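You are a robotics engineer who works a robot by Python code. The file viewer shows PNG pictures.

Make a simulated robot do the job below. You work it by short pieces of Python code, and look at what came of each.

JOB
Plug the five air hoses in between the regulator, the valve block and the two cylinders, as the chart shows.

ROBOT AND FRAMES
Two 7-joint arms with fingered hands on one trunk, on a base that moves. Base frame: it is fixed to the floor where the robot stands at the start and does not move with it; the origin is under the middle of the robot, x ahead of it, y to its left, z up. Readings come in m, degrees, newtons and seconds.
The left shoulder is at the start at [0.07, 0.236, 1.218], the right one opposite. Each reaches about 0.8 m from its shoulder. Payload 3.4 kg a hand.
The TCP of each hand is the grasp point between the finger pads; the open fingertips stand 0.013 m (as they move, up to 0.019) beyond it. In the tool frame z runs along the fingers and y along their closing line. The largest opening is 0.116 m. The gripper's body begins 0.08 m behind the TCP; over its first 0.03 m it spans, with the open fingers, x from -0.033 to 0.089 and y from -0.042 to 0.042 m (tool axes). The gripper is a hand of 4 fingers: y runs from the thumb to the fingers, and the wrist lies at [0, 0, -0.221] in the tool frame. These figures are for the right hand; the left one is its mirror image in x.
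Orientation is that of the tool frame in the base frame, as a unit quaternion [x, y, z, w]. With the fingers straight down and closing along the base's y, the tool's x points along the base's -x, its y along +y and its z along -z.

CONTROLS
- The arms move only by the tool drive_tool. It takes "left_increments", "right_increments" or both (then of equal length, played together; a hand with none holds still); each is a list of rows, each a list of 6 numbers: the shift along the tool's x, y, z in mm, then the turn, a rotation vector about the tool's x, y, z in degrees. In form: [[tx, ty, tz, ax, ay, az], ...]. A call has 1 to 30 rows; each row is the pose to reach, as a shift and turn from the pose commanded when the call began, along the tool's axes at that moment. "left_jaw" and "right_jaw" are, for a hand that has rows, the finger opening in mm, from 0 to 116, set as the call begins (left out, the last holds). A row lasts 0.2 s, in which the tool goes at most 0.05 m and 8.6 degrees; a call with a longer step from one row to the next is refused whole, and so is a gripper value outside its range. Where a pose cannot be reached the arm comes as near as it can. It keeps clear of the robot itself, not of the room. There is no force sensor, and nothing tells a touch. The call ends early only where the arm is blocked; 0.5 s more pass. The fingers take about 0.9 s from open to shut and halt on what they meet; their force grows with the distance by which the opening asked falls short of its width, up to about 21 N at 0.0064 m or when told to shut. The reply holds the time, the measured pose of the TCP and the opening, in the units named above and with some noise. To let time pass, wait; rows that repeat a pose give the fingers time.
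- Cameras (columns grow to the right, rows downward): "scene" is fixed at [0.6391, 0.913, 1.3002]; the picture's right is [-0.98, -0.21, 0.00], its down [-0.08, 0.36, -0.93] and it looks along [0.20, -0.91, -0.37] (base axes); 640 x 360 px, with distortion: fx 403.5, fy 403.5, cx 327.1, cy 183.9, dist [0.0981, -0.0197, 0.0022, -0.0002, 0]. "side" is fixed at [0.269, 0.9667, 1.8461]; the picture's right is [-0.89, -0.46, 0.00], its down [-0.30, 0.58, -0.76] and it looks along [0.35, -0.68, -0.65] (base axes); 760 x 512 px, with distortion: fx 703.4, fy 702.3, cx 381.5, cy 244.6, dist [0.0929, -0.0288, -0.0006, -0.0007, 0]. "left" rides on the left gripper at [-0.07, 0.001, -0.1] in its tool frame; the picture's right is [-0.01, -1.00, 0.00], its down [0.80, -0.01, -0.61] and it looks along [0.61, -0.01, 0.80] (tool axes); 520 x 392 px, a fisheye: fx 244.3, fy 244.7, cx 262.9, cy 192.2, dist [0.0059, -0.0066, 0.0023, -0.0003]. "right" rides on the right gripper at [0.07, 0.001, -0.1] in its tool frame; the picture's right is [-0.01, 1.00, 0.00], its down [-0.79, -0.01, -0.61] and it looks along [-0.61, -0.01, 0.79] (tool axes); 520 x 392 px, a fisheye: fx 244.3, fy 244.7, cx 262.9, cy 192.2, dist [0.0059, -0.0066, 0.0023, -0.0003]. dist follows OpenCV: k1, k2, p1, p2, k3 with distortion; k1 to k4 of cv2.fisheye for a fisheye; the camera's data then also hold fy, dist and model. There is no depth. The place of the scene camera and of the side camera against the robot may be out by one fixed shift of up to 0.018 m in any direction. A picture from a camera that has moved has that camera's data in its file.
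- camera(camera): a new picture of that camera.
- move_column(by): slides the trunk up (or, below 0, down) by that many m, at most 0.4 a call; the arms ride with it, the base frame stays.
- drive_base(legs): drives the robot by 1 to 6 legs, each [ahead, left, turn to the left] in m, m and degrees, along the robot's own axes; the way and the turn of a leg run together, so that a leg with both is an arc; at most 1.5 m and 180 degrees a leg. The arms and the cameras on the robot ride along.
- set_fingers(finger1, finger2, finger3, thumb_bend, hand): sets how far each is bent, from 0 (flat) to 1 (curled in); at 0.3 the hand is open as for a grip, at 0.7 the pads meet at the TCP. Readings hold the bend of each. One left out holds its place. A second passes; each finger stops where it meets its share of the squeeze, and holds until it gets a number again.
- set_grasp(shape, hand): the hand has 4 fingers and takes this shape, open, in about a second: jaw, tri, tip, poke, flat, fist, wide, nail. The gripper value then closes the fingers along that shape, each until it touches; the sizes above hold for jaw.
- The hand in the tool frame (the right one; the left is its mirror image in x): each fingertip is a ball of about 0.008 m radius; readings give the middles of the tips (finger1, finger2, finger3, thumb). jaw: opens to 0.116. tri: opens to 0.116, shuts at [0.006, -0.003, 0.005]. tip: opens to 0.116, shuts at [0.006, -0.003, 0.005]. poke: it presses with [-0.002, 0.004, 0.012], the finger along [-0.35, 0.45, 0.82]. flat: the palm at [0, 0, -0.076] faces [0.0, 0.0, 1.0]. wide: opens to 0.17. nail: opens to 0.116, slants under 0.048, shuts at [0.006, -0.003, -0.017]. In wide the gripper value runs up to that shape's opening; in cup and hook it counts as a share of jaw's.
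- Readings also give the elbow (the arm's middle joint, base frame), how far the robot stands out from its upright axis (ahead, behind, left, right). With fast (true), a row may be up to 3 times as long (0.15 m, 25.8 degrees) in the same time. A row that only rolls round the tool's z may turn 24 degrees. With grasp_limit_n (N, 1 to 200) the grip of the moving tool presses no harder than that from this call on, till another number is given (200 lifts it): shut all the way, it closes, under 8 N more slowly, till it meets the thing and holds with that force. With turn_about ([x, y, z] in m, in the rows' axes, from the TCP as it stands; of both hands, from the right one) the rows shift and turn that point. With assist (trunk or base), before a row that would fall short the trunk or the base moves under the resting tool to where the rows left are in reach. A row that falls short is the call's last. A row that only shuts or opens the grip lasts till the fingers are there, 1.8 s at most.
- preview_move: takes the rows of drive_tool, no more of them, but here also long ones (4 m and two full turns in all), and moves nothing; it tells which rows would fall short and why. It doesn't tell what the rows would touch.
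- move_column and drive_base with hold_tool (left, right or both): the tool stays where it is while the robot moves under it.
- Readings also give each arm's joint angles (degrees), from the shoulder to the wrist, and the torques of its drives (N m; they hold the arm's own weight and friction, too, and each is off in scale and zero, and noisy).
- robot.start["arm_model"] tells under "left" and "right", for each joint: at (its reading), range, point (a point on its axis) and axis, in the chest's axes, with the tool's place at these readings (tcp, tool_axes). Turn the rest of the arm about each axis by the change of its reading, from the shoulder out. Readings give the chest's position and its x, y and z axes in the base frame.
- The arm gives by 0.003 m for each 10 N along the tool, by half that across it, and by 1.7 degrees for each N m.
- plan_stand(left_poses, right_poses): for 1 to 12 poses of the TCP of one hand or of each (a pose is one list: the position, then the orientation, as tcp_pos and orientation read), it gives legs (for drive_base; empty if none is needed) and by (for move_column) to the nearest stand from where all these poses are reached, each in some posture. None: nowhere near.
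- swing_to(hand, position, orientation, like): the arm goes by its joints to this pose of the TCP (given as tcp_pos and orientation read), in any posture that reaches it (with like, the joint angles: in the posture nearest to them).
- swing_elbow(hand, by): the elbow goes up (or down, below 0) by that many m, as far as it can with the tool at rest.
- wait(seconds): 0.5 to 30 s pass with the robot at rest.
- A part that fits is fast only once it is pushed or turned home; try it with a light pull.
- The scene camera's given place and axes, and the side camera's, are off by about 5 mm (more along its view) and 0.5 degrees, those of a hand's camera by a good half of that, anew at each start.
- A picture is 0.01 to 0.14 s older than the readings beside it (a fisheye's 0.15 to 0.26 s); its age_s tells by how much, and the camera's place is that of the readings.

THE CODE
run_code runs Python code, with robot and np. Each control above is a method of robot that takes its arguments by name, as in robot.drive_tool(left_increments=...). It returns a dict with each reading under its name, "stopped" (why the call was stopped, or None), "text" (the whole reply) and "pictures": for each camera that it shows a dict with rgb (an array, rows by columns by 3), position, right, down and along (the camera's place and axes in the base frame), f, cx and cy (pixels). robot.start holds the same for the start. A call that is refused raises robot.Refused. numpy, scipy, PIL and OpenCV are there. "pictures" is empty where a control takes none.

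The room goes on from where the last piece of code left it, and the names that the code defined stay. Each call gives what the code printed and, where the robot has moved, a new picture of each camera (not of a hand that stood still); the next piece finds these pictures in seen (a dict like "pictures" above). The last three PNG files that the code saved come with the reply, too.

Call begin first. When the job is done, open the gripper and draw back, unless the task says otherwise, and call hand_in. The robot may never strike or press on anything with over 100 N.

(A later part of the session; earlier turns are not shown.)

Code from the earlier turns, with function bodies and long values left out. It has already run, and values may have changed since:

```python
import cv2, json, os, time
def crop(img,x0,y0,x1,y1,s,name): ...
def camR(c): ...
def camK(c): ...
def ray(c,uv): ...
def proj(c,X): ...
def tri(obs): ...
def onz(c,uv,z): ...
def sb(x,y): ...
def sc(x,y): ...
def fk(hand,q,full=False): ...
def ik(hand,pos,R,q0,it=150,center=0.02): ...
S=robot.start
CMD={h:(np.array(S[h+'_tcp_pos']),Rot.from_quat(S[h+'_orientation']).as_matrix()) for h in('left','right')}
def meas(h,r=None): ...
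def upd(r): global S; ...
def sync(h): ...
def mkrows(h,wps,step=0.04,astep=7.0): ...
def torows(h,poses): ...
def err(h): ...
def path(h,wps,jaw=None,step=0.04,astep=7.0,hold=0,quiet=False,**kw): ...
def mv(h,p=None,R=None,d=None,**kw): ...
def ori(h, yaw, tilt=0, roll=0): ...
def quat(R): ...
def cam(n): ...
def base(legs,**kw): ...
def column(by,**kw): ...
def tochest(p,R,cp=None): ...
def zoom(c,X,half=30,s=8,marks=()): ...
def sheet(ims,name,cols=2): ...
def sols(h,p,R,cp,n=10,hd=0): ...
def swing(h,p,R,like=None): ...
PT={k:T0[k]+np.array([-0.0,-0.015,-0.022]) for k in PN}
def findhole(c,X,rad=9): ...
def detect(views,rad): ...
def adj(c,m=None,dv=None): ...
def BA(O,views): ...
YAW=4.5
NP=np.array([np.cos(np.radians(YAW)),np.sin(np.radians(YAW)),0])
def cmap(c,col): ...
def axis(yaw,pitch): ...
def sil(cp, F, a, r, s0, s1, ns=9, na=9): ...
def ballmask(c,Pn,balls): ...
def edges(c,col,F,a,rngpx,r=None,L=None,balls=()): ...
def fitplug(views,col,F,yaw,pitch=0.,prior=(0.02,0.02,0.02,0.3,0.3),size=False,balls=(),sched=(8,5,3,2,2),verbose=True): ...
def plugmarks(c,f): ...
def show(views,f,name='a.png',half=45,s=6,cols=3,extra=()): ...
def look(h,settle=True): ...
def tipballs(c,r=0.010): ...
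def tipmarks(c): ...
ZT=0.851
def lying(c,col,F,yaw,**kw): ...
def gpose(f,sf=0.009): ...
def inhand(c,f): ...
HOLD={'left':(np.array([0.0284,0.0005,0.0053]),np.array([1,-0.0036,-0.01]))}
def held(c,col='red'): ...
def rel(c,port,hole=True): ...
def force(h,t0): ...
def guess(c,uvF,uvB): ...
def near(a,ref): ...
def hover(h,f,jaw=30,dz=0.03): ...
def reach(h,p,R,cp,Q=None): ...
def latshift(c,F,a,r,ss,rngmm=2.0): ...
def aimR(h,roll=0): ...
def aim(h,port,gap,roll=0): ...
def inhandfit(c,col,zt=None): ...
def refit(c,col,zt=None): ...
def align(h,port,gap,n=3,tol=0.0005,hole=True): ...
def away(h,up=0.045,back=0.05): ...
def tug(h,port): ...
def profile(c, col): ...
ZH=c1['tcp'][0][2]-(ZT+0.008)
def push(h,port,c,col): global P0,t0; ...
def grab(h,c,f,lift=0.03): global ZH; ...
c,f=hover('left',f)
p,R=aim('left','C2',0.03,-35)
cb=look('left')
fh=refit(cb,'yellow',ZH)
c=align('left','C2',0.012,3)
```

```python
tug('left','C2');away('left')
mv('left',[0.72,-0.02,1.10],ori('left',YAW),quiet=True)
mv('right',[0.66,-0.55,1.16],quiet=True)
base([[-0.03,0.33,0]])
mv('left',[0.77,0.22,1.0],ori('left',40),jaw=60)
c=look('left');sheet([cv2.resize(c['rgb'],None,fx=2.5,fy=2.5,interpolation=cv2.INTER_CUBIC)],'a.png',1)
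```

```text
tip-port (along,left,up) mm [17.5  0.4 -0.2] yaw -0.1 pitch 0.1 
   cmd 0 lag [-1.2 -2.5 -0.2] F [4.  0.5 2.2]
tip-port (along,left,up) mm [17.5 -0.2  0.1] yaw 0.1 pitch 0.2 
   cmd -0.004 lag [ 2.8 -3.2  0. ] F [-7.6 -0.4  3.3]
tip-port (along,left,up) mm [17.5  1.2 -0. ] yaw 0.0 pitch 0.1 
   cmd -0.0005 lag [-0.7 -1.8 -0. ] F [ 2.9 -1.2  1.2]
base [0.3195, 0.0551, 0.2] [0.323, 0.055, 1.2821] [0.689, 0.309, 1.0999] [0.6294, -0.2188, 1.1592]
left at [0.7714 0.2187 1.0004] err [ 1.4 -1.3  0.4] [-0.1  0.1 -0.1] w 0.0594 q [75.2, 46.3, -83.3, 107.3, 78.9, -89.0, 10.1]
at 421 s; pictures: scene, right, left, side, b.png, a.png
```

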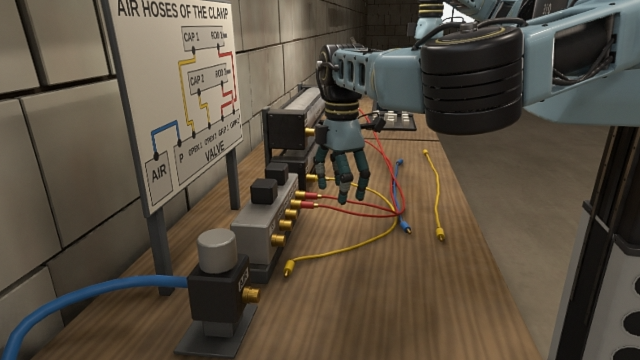

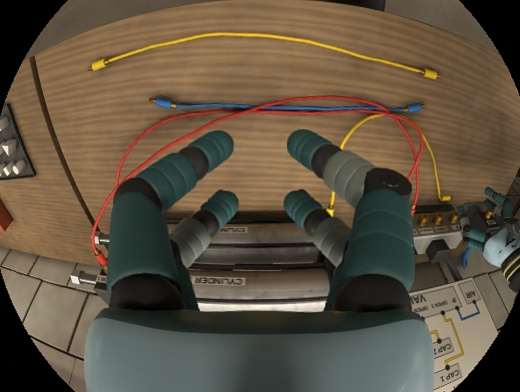

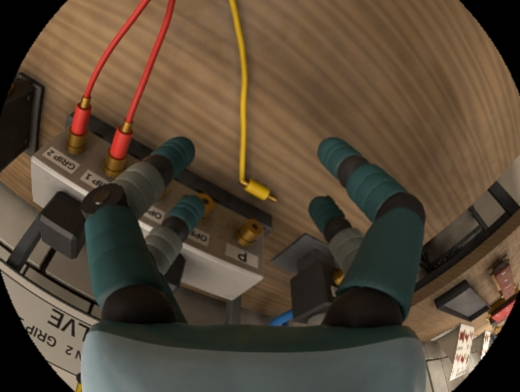

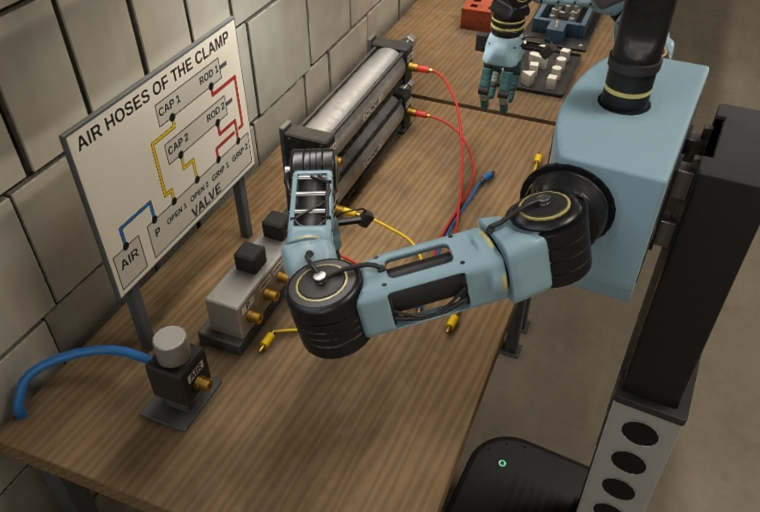

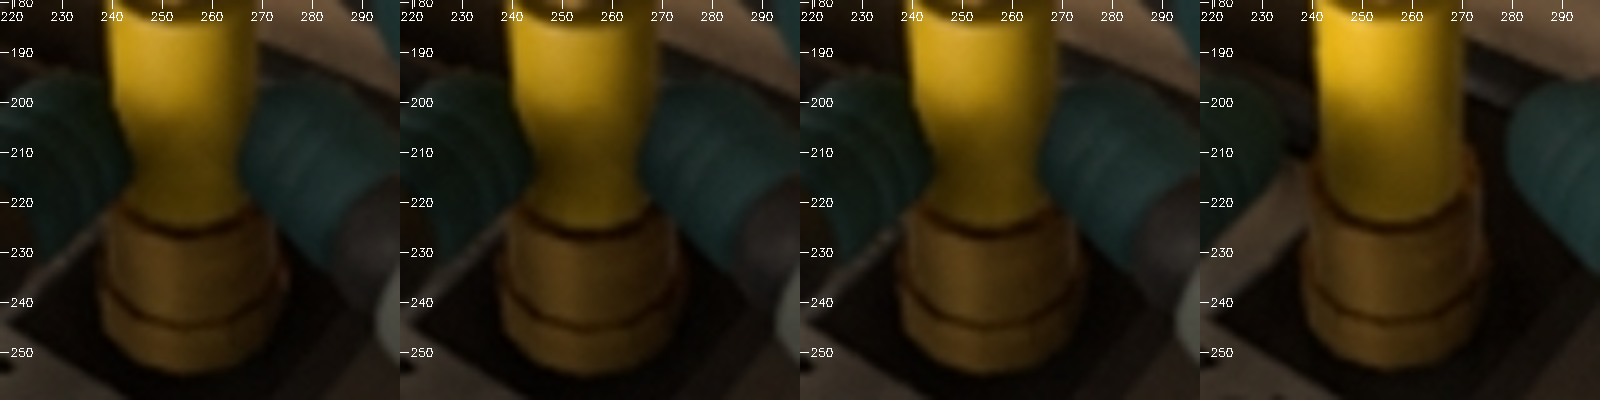

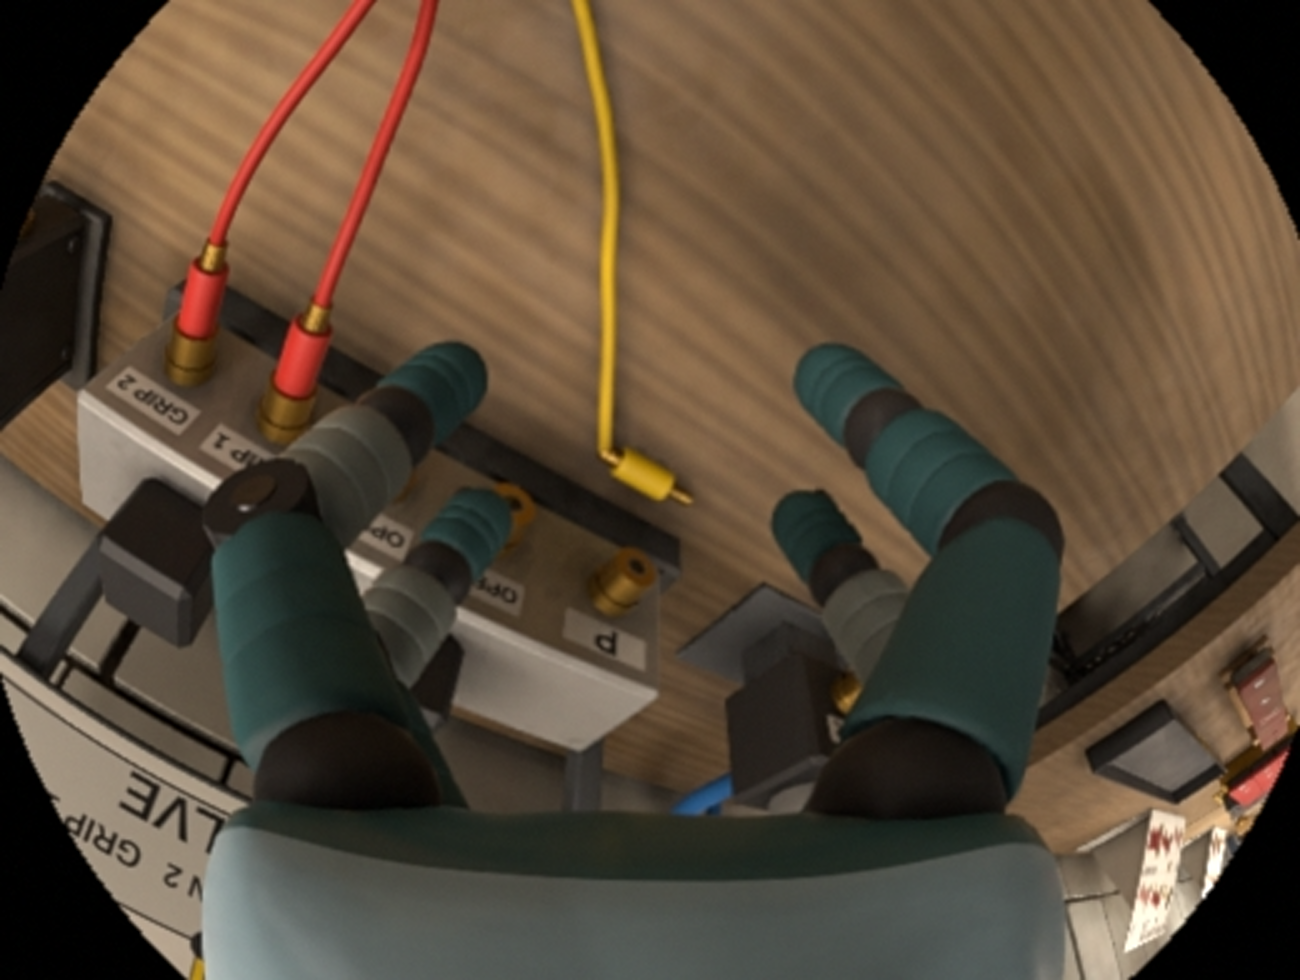

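```python
H=[onz(c,np.array(uv)/2.5,ZT+0.003) for uv in[(605,450),(608,380),(608,300),(610,230),(607,150),(595,70)]];print(np.array(H))
print(onz(c,(668/2.5,489/2.5),ZT+0.008))
m=(H[2]+H[3])/2;d=H[1]-H[4];yw=np.degrees(np.arctan2(d[1],d[0]));print(m,yw)
mv('left',[m[0],m[1],0.89],ori('left',yw),jaw=24,step=0.025)
c=look('left')
```

```text
[[0.8596 0.2652 0.854 ]
 [0.828  0.2425 0.854 ]
 [0.7975 0.2183 0.854 ]
 [0.7728 0.1996 0.854 ]
 [0.7477 0.1777 0.854 ]
 [0.7255 0.1537 0.854 ]]
[0.8549 0.3021 0.859 ]
[0.7851 0.2089 0.854 ] 38.85666594515972
left at [0.7855 0.2089 0.8902] err [ 0.4 -0.   0.2] [ 0.4 -0.1  0. ] w 0.0233 q [66.6, 38.8, -89.8, 94.0, 70.1, -77.2, 6.3]
at 423 s; pictures: scene, left, side
```

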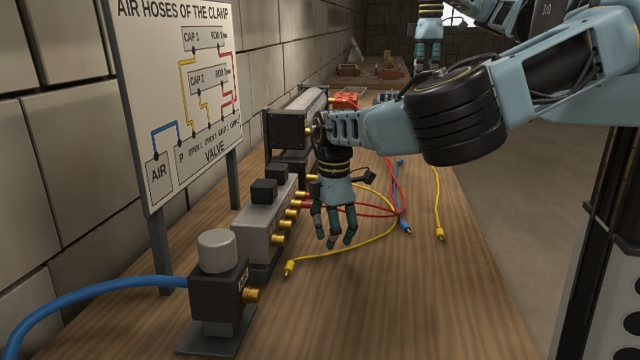

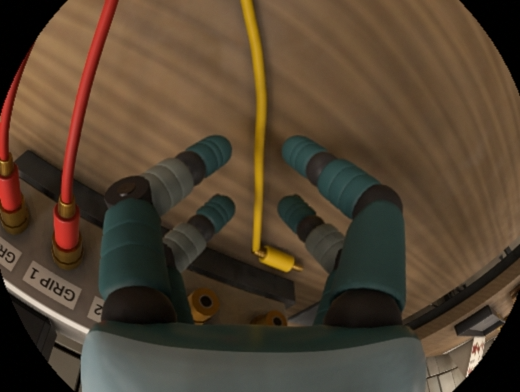

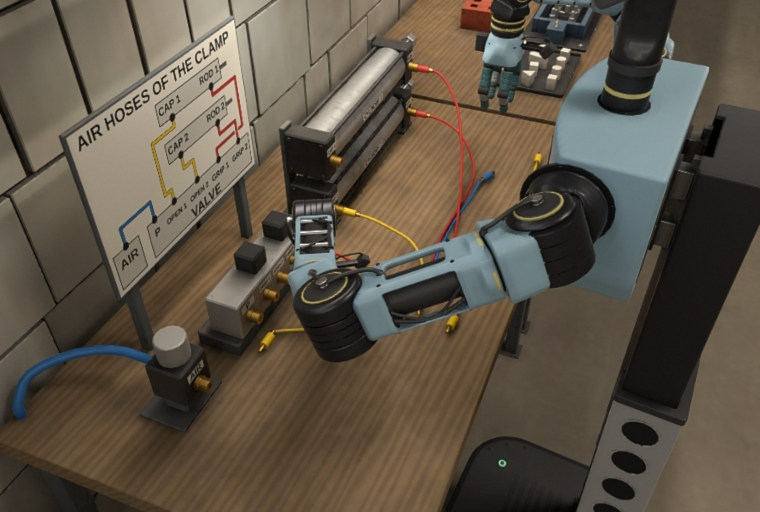

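```python
mv('left',[m[0]-0.001,m[1]+0.0012,0.8635],step=0.008,quiet=True)
mv('left',jaw=0,hold=4,grasp_limit_n=8)
path('left',[([0.765,0.21,0.868],ori('left',45)),([0.745,0.235,0.885],ori('left',58)),([0.735,0.25,0.91],ori('left',68))],step=0.008,astep=4)
c=look('left');s=cam('scene');sheet([zoom(s,(350,250),60,6)],'a.png',1)
```

```text
left at [0.7856 0.209  0.8657] err [ 1.5 -1.1  2.2] [ 0.3 -0.1  0. ] w 0.0 q [64.2, 37.6, -90.7, 91.1, 68.3, -74.4, 5.4]
left at [0.736  0.2485 0.9106] err [ 1.  -1.5  0.6] [ 0.  0. -0.] w 0.0 q [63.7, 52.7, -87.0, 110.4, 68.5, -78.8, 37.2]
at 430 s; pictures: scene, left, side, a.png
```

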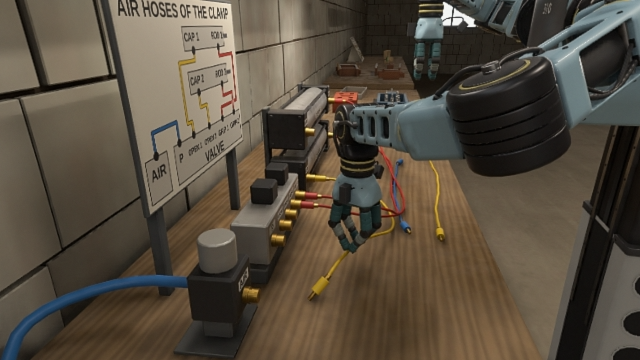

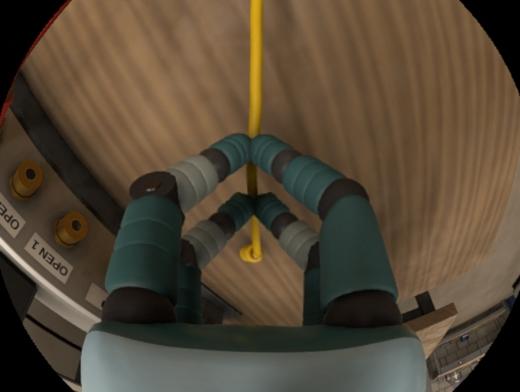

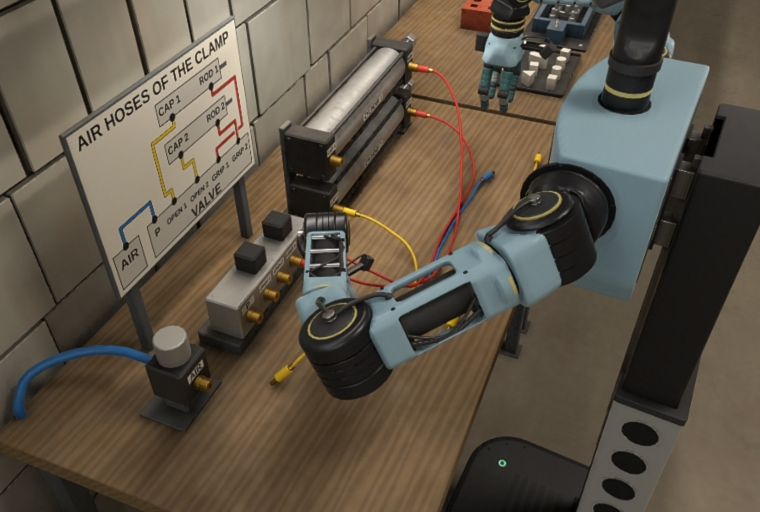

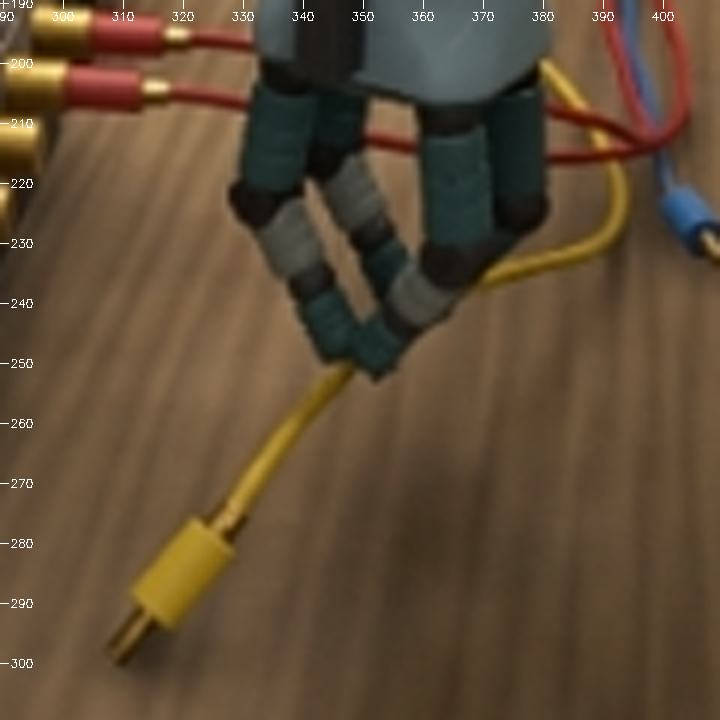

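```python
path('left',[([0.730,0.235,0.88],ori('left',64)),([0.724,0.215,0.867],ori('left',60))],step=0.006,astep=3)
mv('left',jaw=24,hold=5);mv('left',d=[0,0,0.04],step=0.012)
mv('left',[0.75,0.28,0.95],ori('left',60),jaw=30)
```

```text
left at [0.7263 0.2146 0.8677] err [ 2.3 -0.4  0.7] [ 0.1 -0.4  0.2] w 0.0 q [61.6, 45.5, -92.0, 106.7, 63.5, -74.9, 35.1]
left at [0.7259 0.2146 0.8676] err [ 1.9 -0.4  0.6] [ 0.1 -0.2  0.3] w 0.0249 q [61.6, 45.5, -92.0, 106.6, 63.5, -74.9, 35.1]
left at [0.7253 0.2145 0.908 ] err [ 1.3 -0.5  1. ] [ 0.1 -0.4  0.2] w 0.0249 q [64.6, 47.7, -89.2, 111.5, 66.9, -79.7, 35.8]
left at [0.7515 0.2789 0.95  ] err [ 1.5 -1.1  0. ] [ 0.  -0.3  0.2] w 0.0304 q [68.3, 57.4, -84.4, 111.2, 74.2, -82.1, 24.3]
at 437 s; pictures: scene, left, side
```

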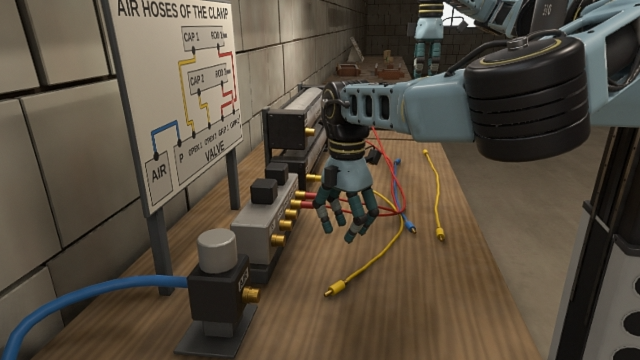

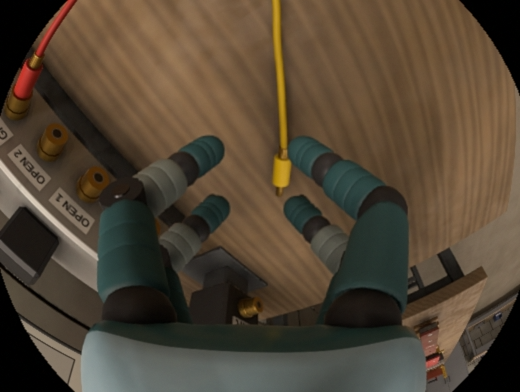

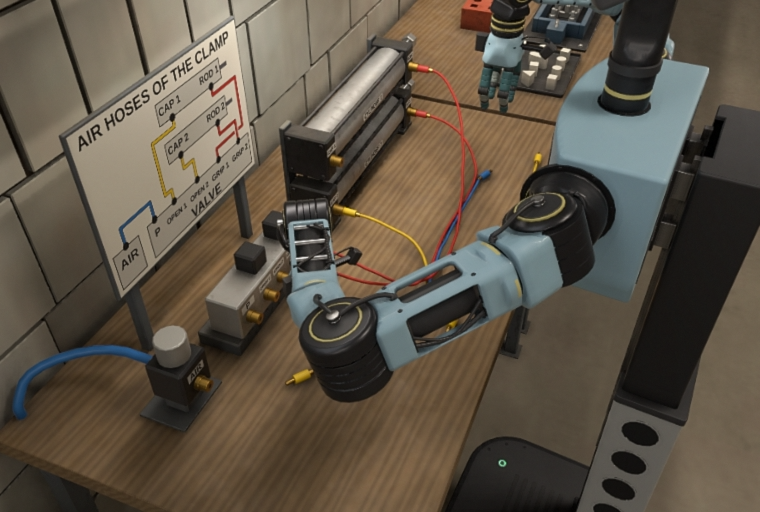

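```python
c=look('left');F,yw=guess(c,(281,186),(284,160));f=lying(c,'yellow',F,yw)
c,f=hover('left',f)
if np.linalg.norm((gpose(f)-c['tcp'][0])[:2])<0.003:
    c=grab('left',c,f);H0=HOLD['left']
    p,R=aim('left','O2',0.03)
    path('left',[([0.76,0.27,0.93],ori('left',30)),(p+[-0.015,0.03,0.015],R),(p,R)],step=0.02,astep=5)
    cb=look('left');fh=refit(cb,'yellow',ZH);rel(cb,'O2');print(profile(cb,'yellow'))
    sheet([zoom(cb,(260,220),60,7,plugmarks(cb,fh)+[PT['O2']])],'b.png',1)
```

```text
yellow F [0.7635 0.3401 0.8588] yaw 58.4 pitch -0.1 r,L  n [25] rms 0.45 sd [0.3 0.4 0.4] [0.8 0.6]
yellow F [0.7644 0.3403 0.8588] yaw 58.0 pitch -0.3 r,L  n [27] rms 0.34 sd [0.2 0.3 0.4] [0.5 0.6]
yellow F [0.7642 0.3417 0.857 ] yaw 57.8 pitch -0.3 r,L  n [29] rms 0.38 sd [0.3 0.4 0.8] [0.5 0.6]
left to go [  0.4   0.5 -28.8] [63.4, 59.9, -88.4, 105.4, 70.8, -73.2, 16.0]
yellow F [0.7636 0.3405 0.8589] yaw 57.6 pitch -0.6 r,L  n [27] rms 0.46 sd [0.2 0.3 0.3] [0.5 0.7]
last [-0.4 -0.8 -4.7]
left at [0.7493 0.3167 0.8925] err [ 1.  -0.5 -0.1] [ 0.1  0.1 -0. ] w 0.0004 q [62.7, 59.8, -87.6, 105.4, 70.5, -73.5, 16.0]
[[-0.0189, 0.0086, 0.0059], [0.0189, 0.0127, 0.0052], [0.019, -0.0134, 0.0055], [-0.0178, -0.0086, 0.0066]]
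yellow F [ 0.0291  0.0019 -0.006 ] yaw 3.8 pitch 0.0 r,L  n [14] rms 0.64 sd [0.2 0.3 0. ] [1. 0.]
tip shift 1.50 mm (score 0.95) hold (array([ 0.0292, -0.0009,  0.0059]), array([ 0.9996, -0.0275, -0.003 ]))
(229.5, 16.7) (229.6, 16.1)
left at [0.7951 0.1713 0.9235] err [-0.3 -1.2  0.9] [ 0.  -0.1  0.2] w 0.0004 q [71.1, 33.3, -89.7, 92.1, 73.8, -80.7, -27.1]
yellow F [ 0.0295 -0.0003 -0.006 ] yaw -1.4 pitch 0.0 r,L  n [16] rms 0.38 sd [0.1 0.2 0. ] [0.6 0. ]
tip shift -0.40 mm (score 2.03) hold (array([0.0295, 0.0001, 0.006 ]), array([0.9999, 0.0146, 0.0001]))
tip-port (along,left,up) mm [-29.4  -2.9   1. ] yaw -2.3 pitch -0.1 hole off [-0.  -0.3  0. ]
(230.0, 22.4)
at 452 s; pictures: scene, left, side, a.png, b.png
```

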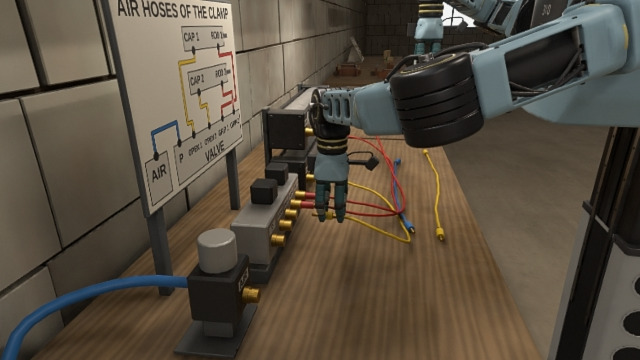

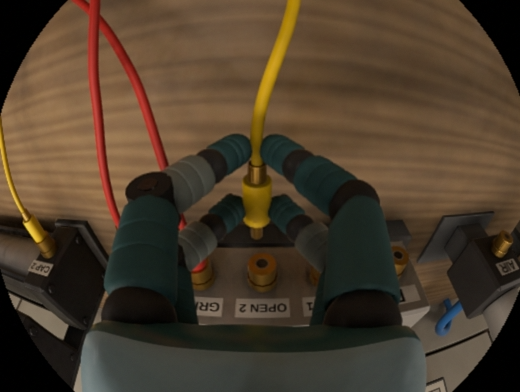

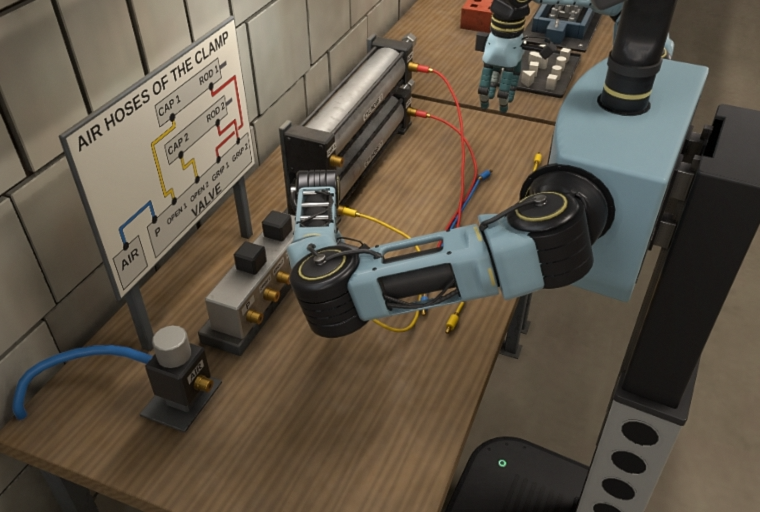

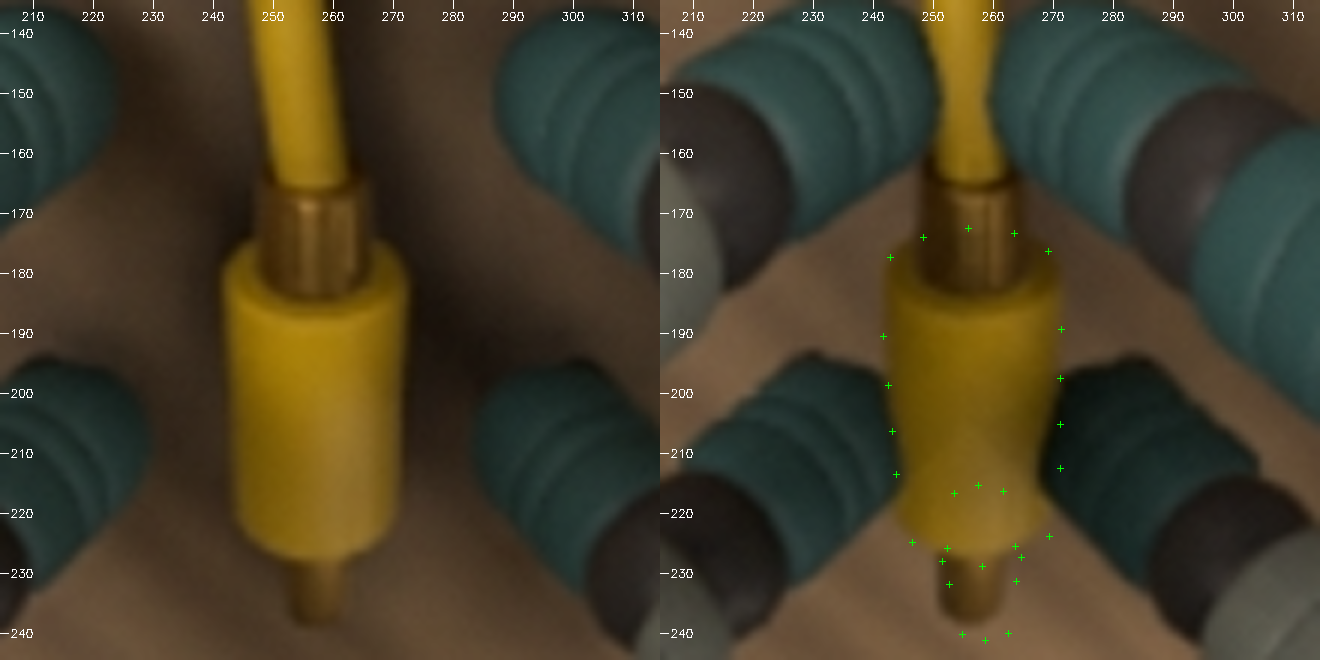

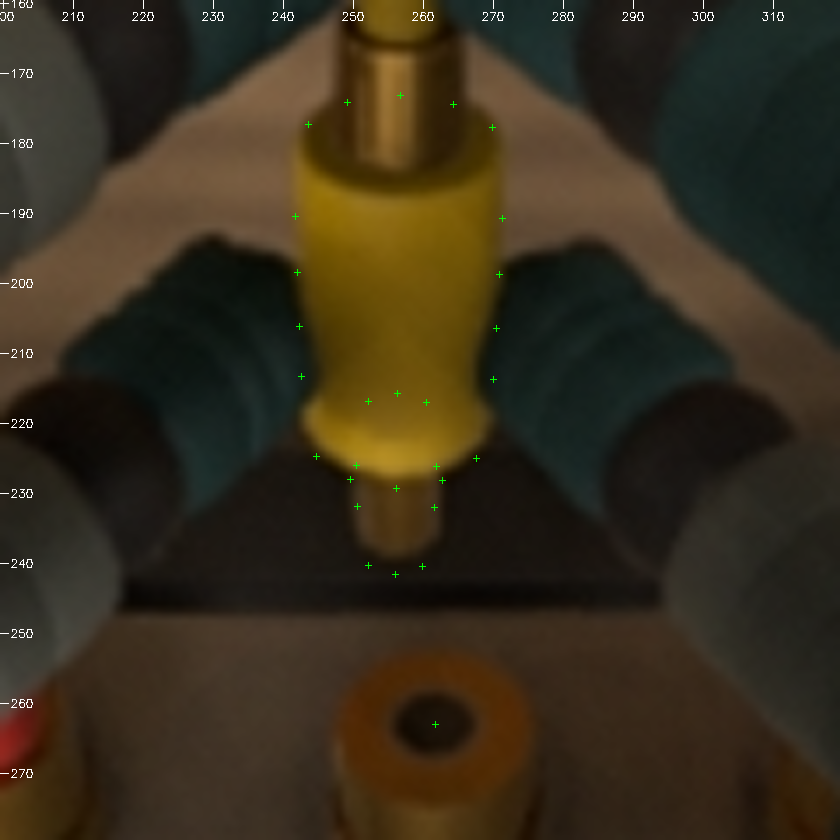

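```python
HOLD['left']=(np.array([0.029,0.0,0.0061]),np.array([1,0.010,0.017]))
mv('left',*aim('left','O2',0.013),step=0.01)
c=align('left','O2',0.012,3);print(profile(c,'yellow'))
print(push('left','O2',c,'yellow'))
```

```text
left at [0.8133 0.1719 0.9236] err [ 0.9 -1.8  1.4] [ 0.3  0.1 -0.1] w 0.0004 q [71.3, 31.5, -89.2, 88.3, 73.2, -80.3, -27.1]
tip-port (along,left,up) mm [-12.2  -1.9   1.5] yaw -0.1 pitch 0.0 hole off [ 0.4 -0.   0.5]
tip-port (along,left,up) mm [-11.9   0.5  -0.6] yaw -0.1 pitch 0.1 hole off [-0.3 -0.4 -0.4]
tip-port (along,left,up) mm [-12.2   0.7   1. ] yaw -0.1 pitch 0.1 hole off [-0.2  0.1 -0.2]
tip-port (along,left,up) mm [-12.5  -0.    0.6] yaw -0.1 pitch 0.1 hole off [-0.1  0.8 -0.1]
(230.2, 22.1)
tip-port (along,left,up) mm [-12.6   0.6   0.6] yaw -0.1 pitch 0.1 
tip-port (along,left,up) mm [3.9 0.6 0. ] yaw -0.1 pitch 0.0 
   cmd 0.003 lag [ 1.  -0.4  0.3] F [ 0.7 -0.9  1.8] (229.9, 22.4)
tip-port (along,left,up) mm [ 7.9 -0.3  0.2] yaw -0.1 pitch -0.1 
   cmd 0.008 lag [ 0.  -1.3  0.6] F [ 4.5 -2.4  1.7] (229.5, 22.1)
tip-port (along,left,up) mm [11.9  0.8  0.4] yaw -0.1 pitch -0.2 
   cmd 0.012 lag [ 0.  -0.2  0.8] F [ 3.1 -0.8  3.3] (228.3, 22.4)
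tip-port (along,left,up) mm [13.9 -0.3  0.1] yaw -0.2 pitch -0.4 
   cmd 0.018 lag [-4.  -1.2  0.6] F [12.9 -2.1  1.9] (227.4, 21.1)
tip-port (along,left,up) mm [15.   0.7 -0.1] yaw -0.1 pitch -0.5 
   cmd 0.021 lag [-5.9 -0.3  0.5] F [17.7 -1.9  1.4] (227.1, 21.1)
tip-port (along,left,up) mm [18.5 -0.4  0.1] yaw -0.1 pitch -0.5 
   cmd 0.023 lag [-4.3 -1.3  0.8] F [14.3 -0.9  2.5] (227.2, 21.0)
tip-port (along,left,up) mm [18.6 -0.4  0.3] yaw -0.1 pitch -0.4 
   cmd 0.025 lag [-6.3 -1.4  0.9] F [16.9 -2.1  1.4] (228.7, 21.1)
(True, 0.025, array([ 0.0186, -0.0004,  0.0003]))
at 463 s; pictures: scene, left, side, a.png
```

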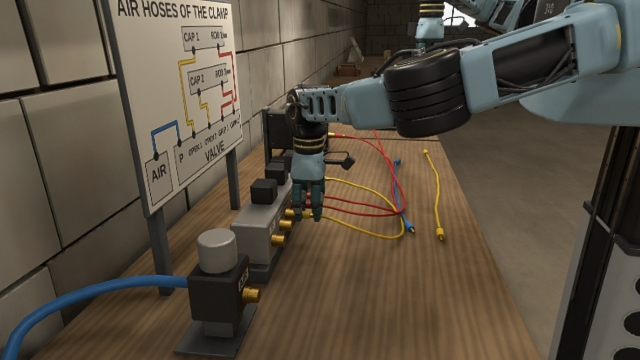

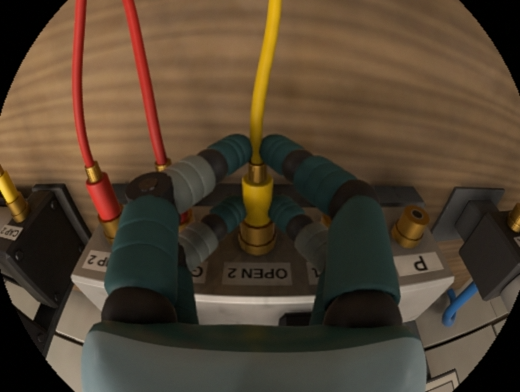

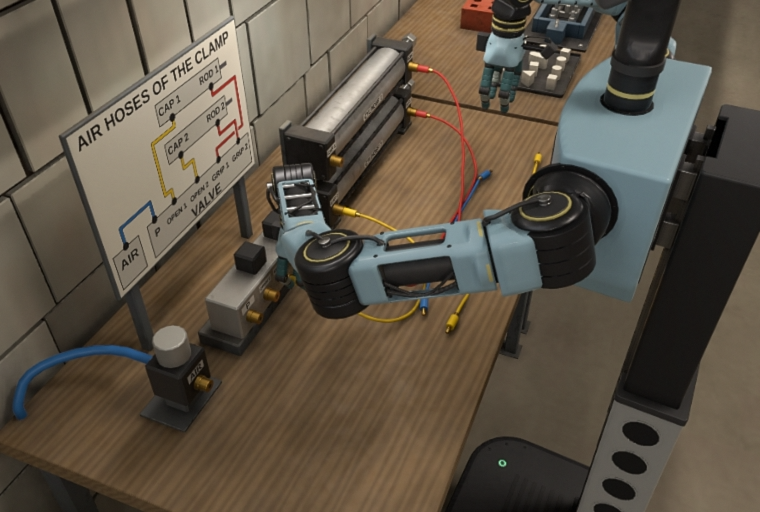

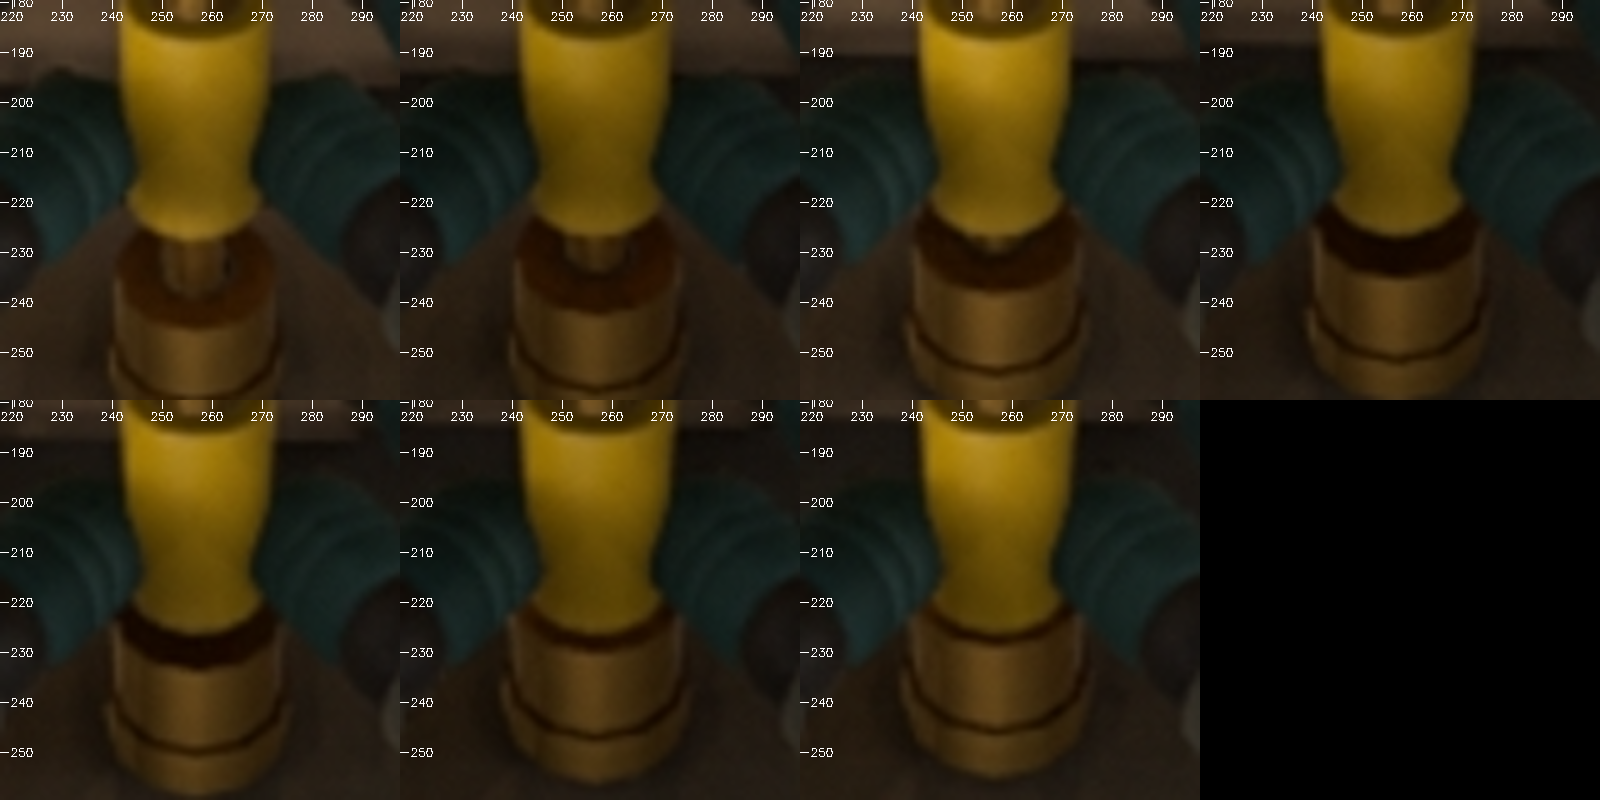

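```python
tug('left','O2');away('left')
mv('left',[0.72,0.16,1.04],ori('left',40),quiet=True)
mv('left',[0.64,0.08,1.0],ori('left',100),jaw=30)
c=look('left');sheet([cv2.resize(c['rgb'],None,fx=2.5,fy=2.5,interpolation=cv2.INTER_CUBIC)],'a.png',1)
```

```text
tip-port (along,left,up) mm [18.4 -0.5  0.3] yaw -0.1 pitch -0.1 
   cmd 0 lag [-0.4 -1.5  0.7] F [3.2 0.1 3.2]
tip-port (along,left,up) mm [18.5 -0.3  0.7] yaw -0.0 pitch 0.1 
   cmd -0.004 lag [ 3.6 -1.3  0.9] F [-5.9  0.8  3.3]
tip-port (along,left,up) mm [18.6 -0.3 -0.2] yaw -0.1 pitch -0.2 
   cmd -0.0005 lag [ 0.3 -1.3  0.2] F [ 3.2 -0.6  1.8]
left at [0.6413 0.0792 1.001 ] err [ 1.3 -0.8  1. ] [ 0.3 -0.2  0.1] w 0.0299 q [70.0, 25.7, -84.7, 122.2, 72.6, -96.6, 104.5]
at 476 s; pictures: scene, left, side, b.png, a.png
```

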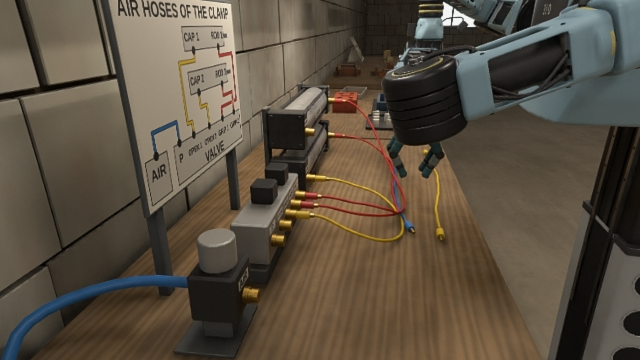

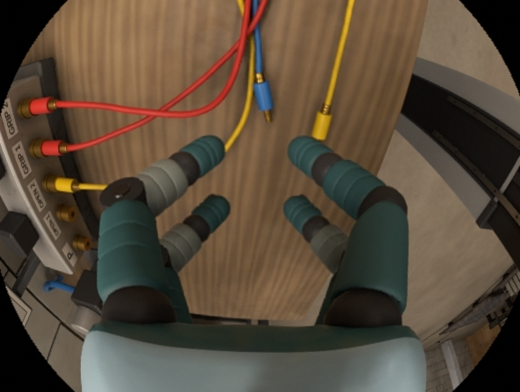

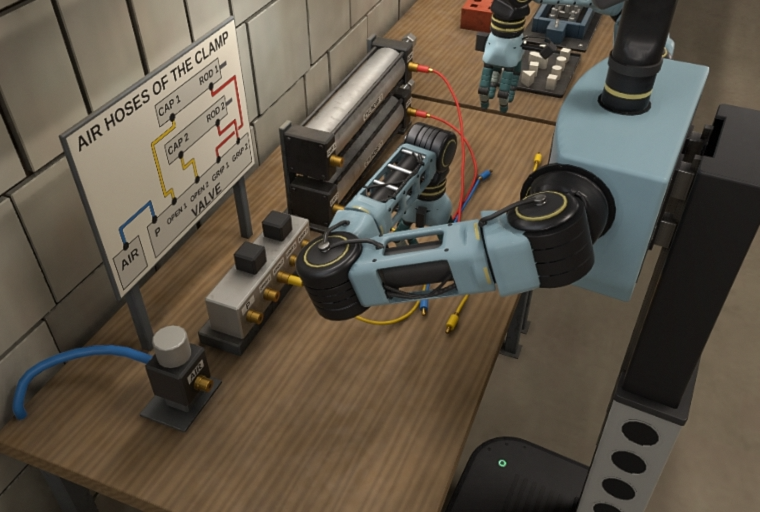

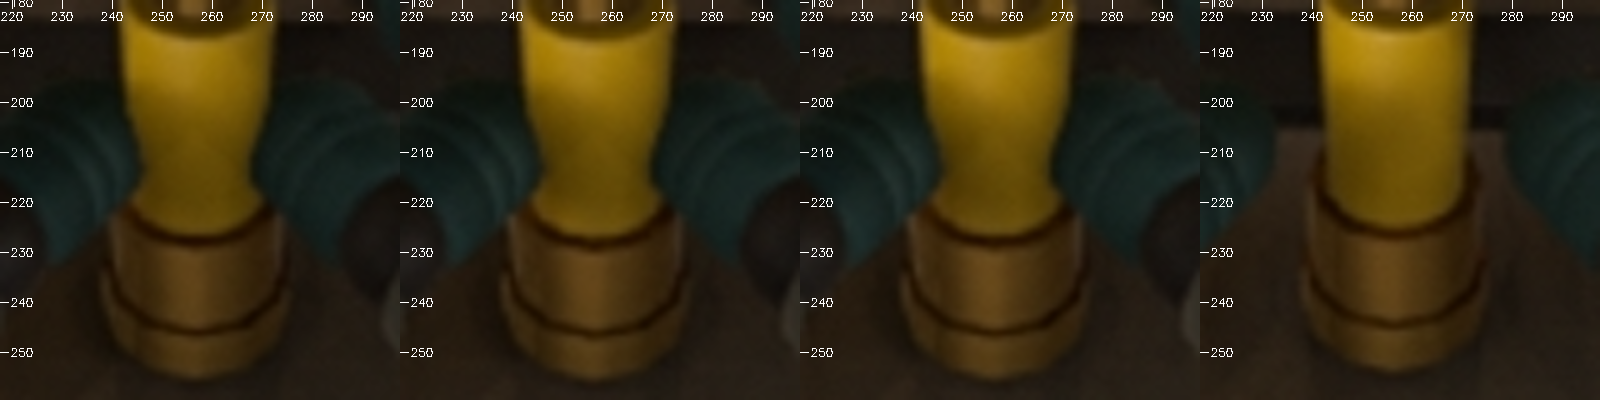

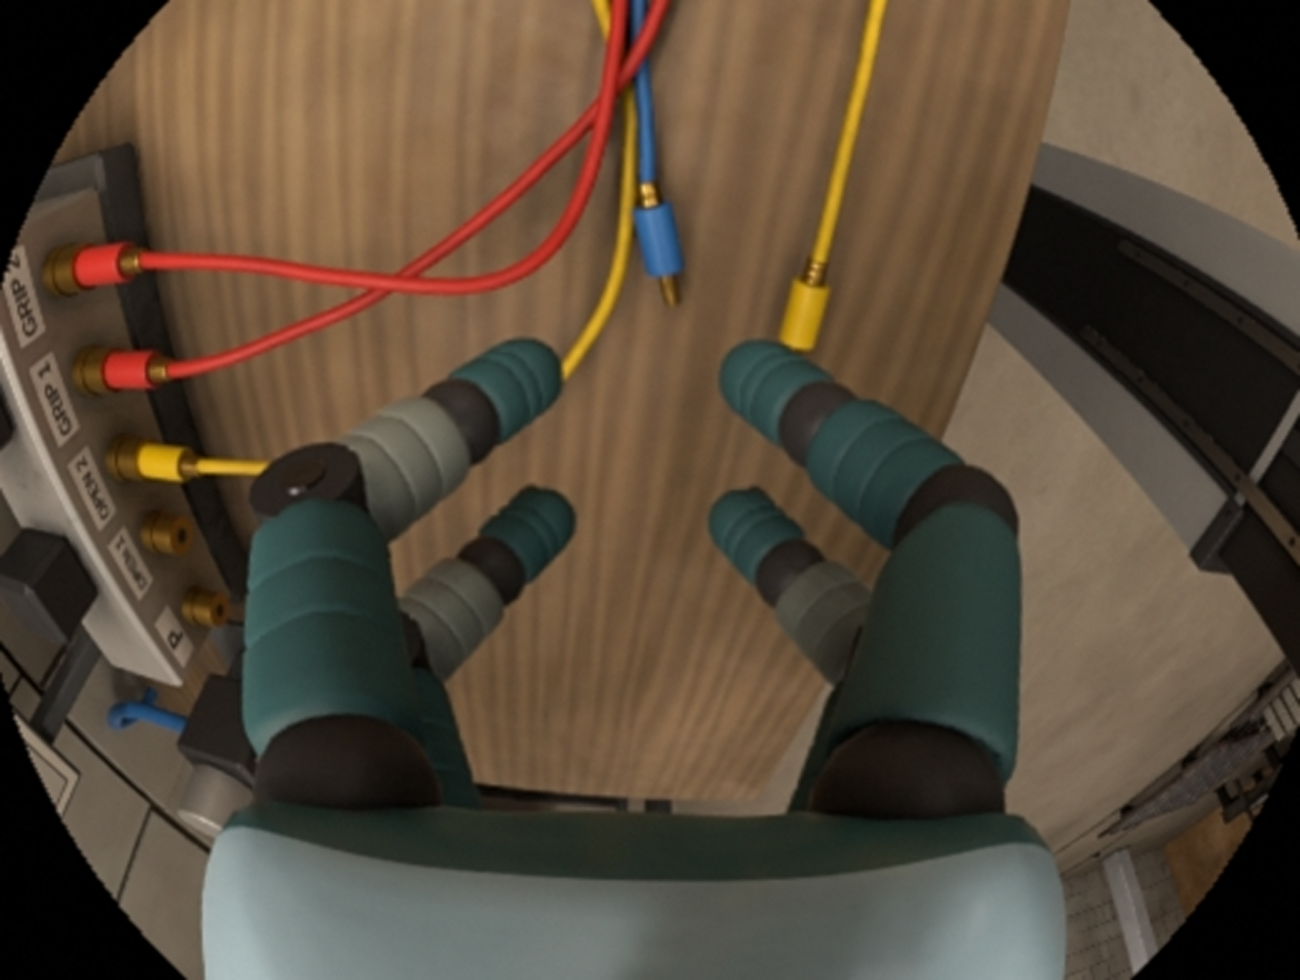

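```python
F,yw=guess(c,(663/2.5,274/2.5),(652/2.5,205/2.5));f=lying(c,'blue',F,yw);ca=c
g=f['F']+f['a']*0.028
mv('left',[g[0],g[1],0.90],ori('left',f['yaw']),jaw=16,step=0.025)
c=look('left');f=lying(c,'blue',f['F'],f['yaw'])
g=f['F']+f['a']*0.028;n=np.array([-f['a'][1],f['a'][0],0])
mk=[g+f['a']*sx+n*sy*0.016+0.008*(np.cos(w)*n+np.sin(w)*f['a']) for sx in(-0.019,0.019) for sy in(-1,1) for w in np.arange(0,6.28,.785)]
sheet([zoom(c,(250,130),110,5,plugmarks(c,f)+mk)],'a.png',1)
```

```text
blue F [0.6348 0.0824 0.8585] yaw 111.5 pitch 0.2 r,L  n [29] rms 0.72 sd [0.3 0.3 0.6] [1.2 0.6]
left at [0.6267 0.1055 0.8993] err [ 2.1 -2.9 -0.7] [-0.2 -0.  -0.2] w 0.0156 q [60.9, 31.7, -95.0, 120.7, 58.0, -85.6, 112.5]
blue F [0.6335 0.0837 0.8535] yaw 112.7 pitch 0.4 r,L  n [33] rms 0.37 sd [0.1 0.2 0.7] [0.5 0.6]
at 478 s; pictures: scene, left, side, a.png
```

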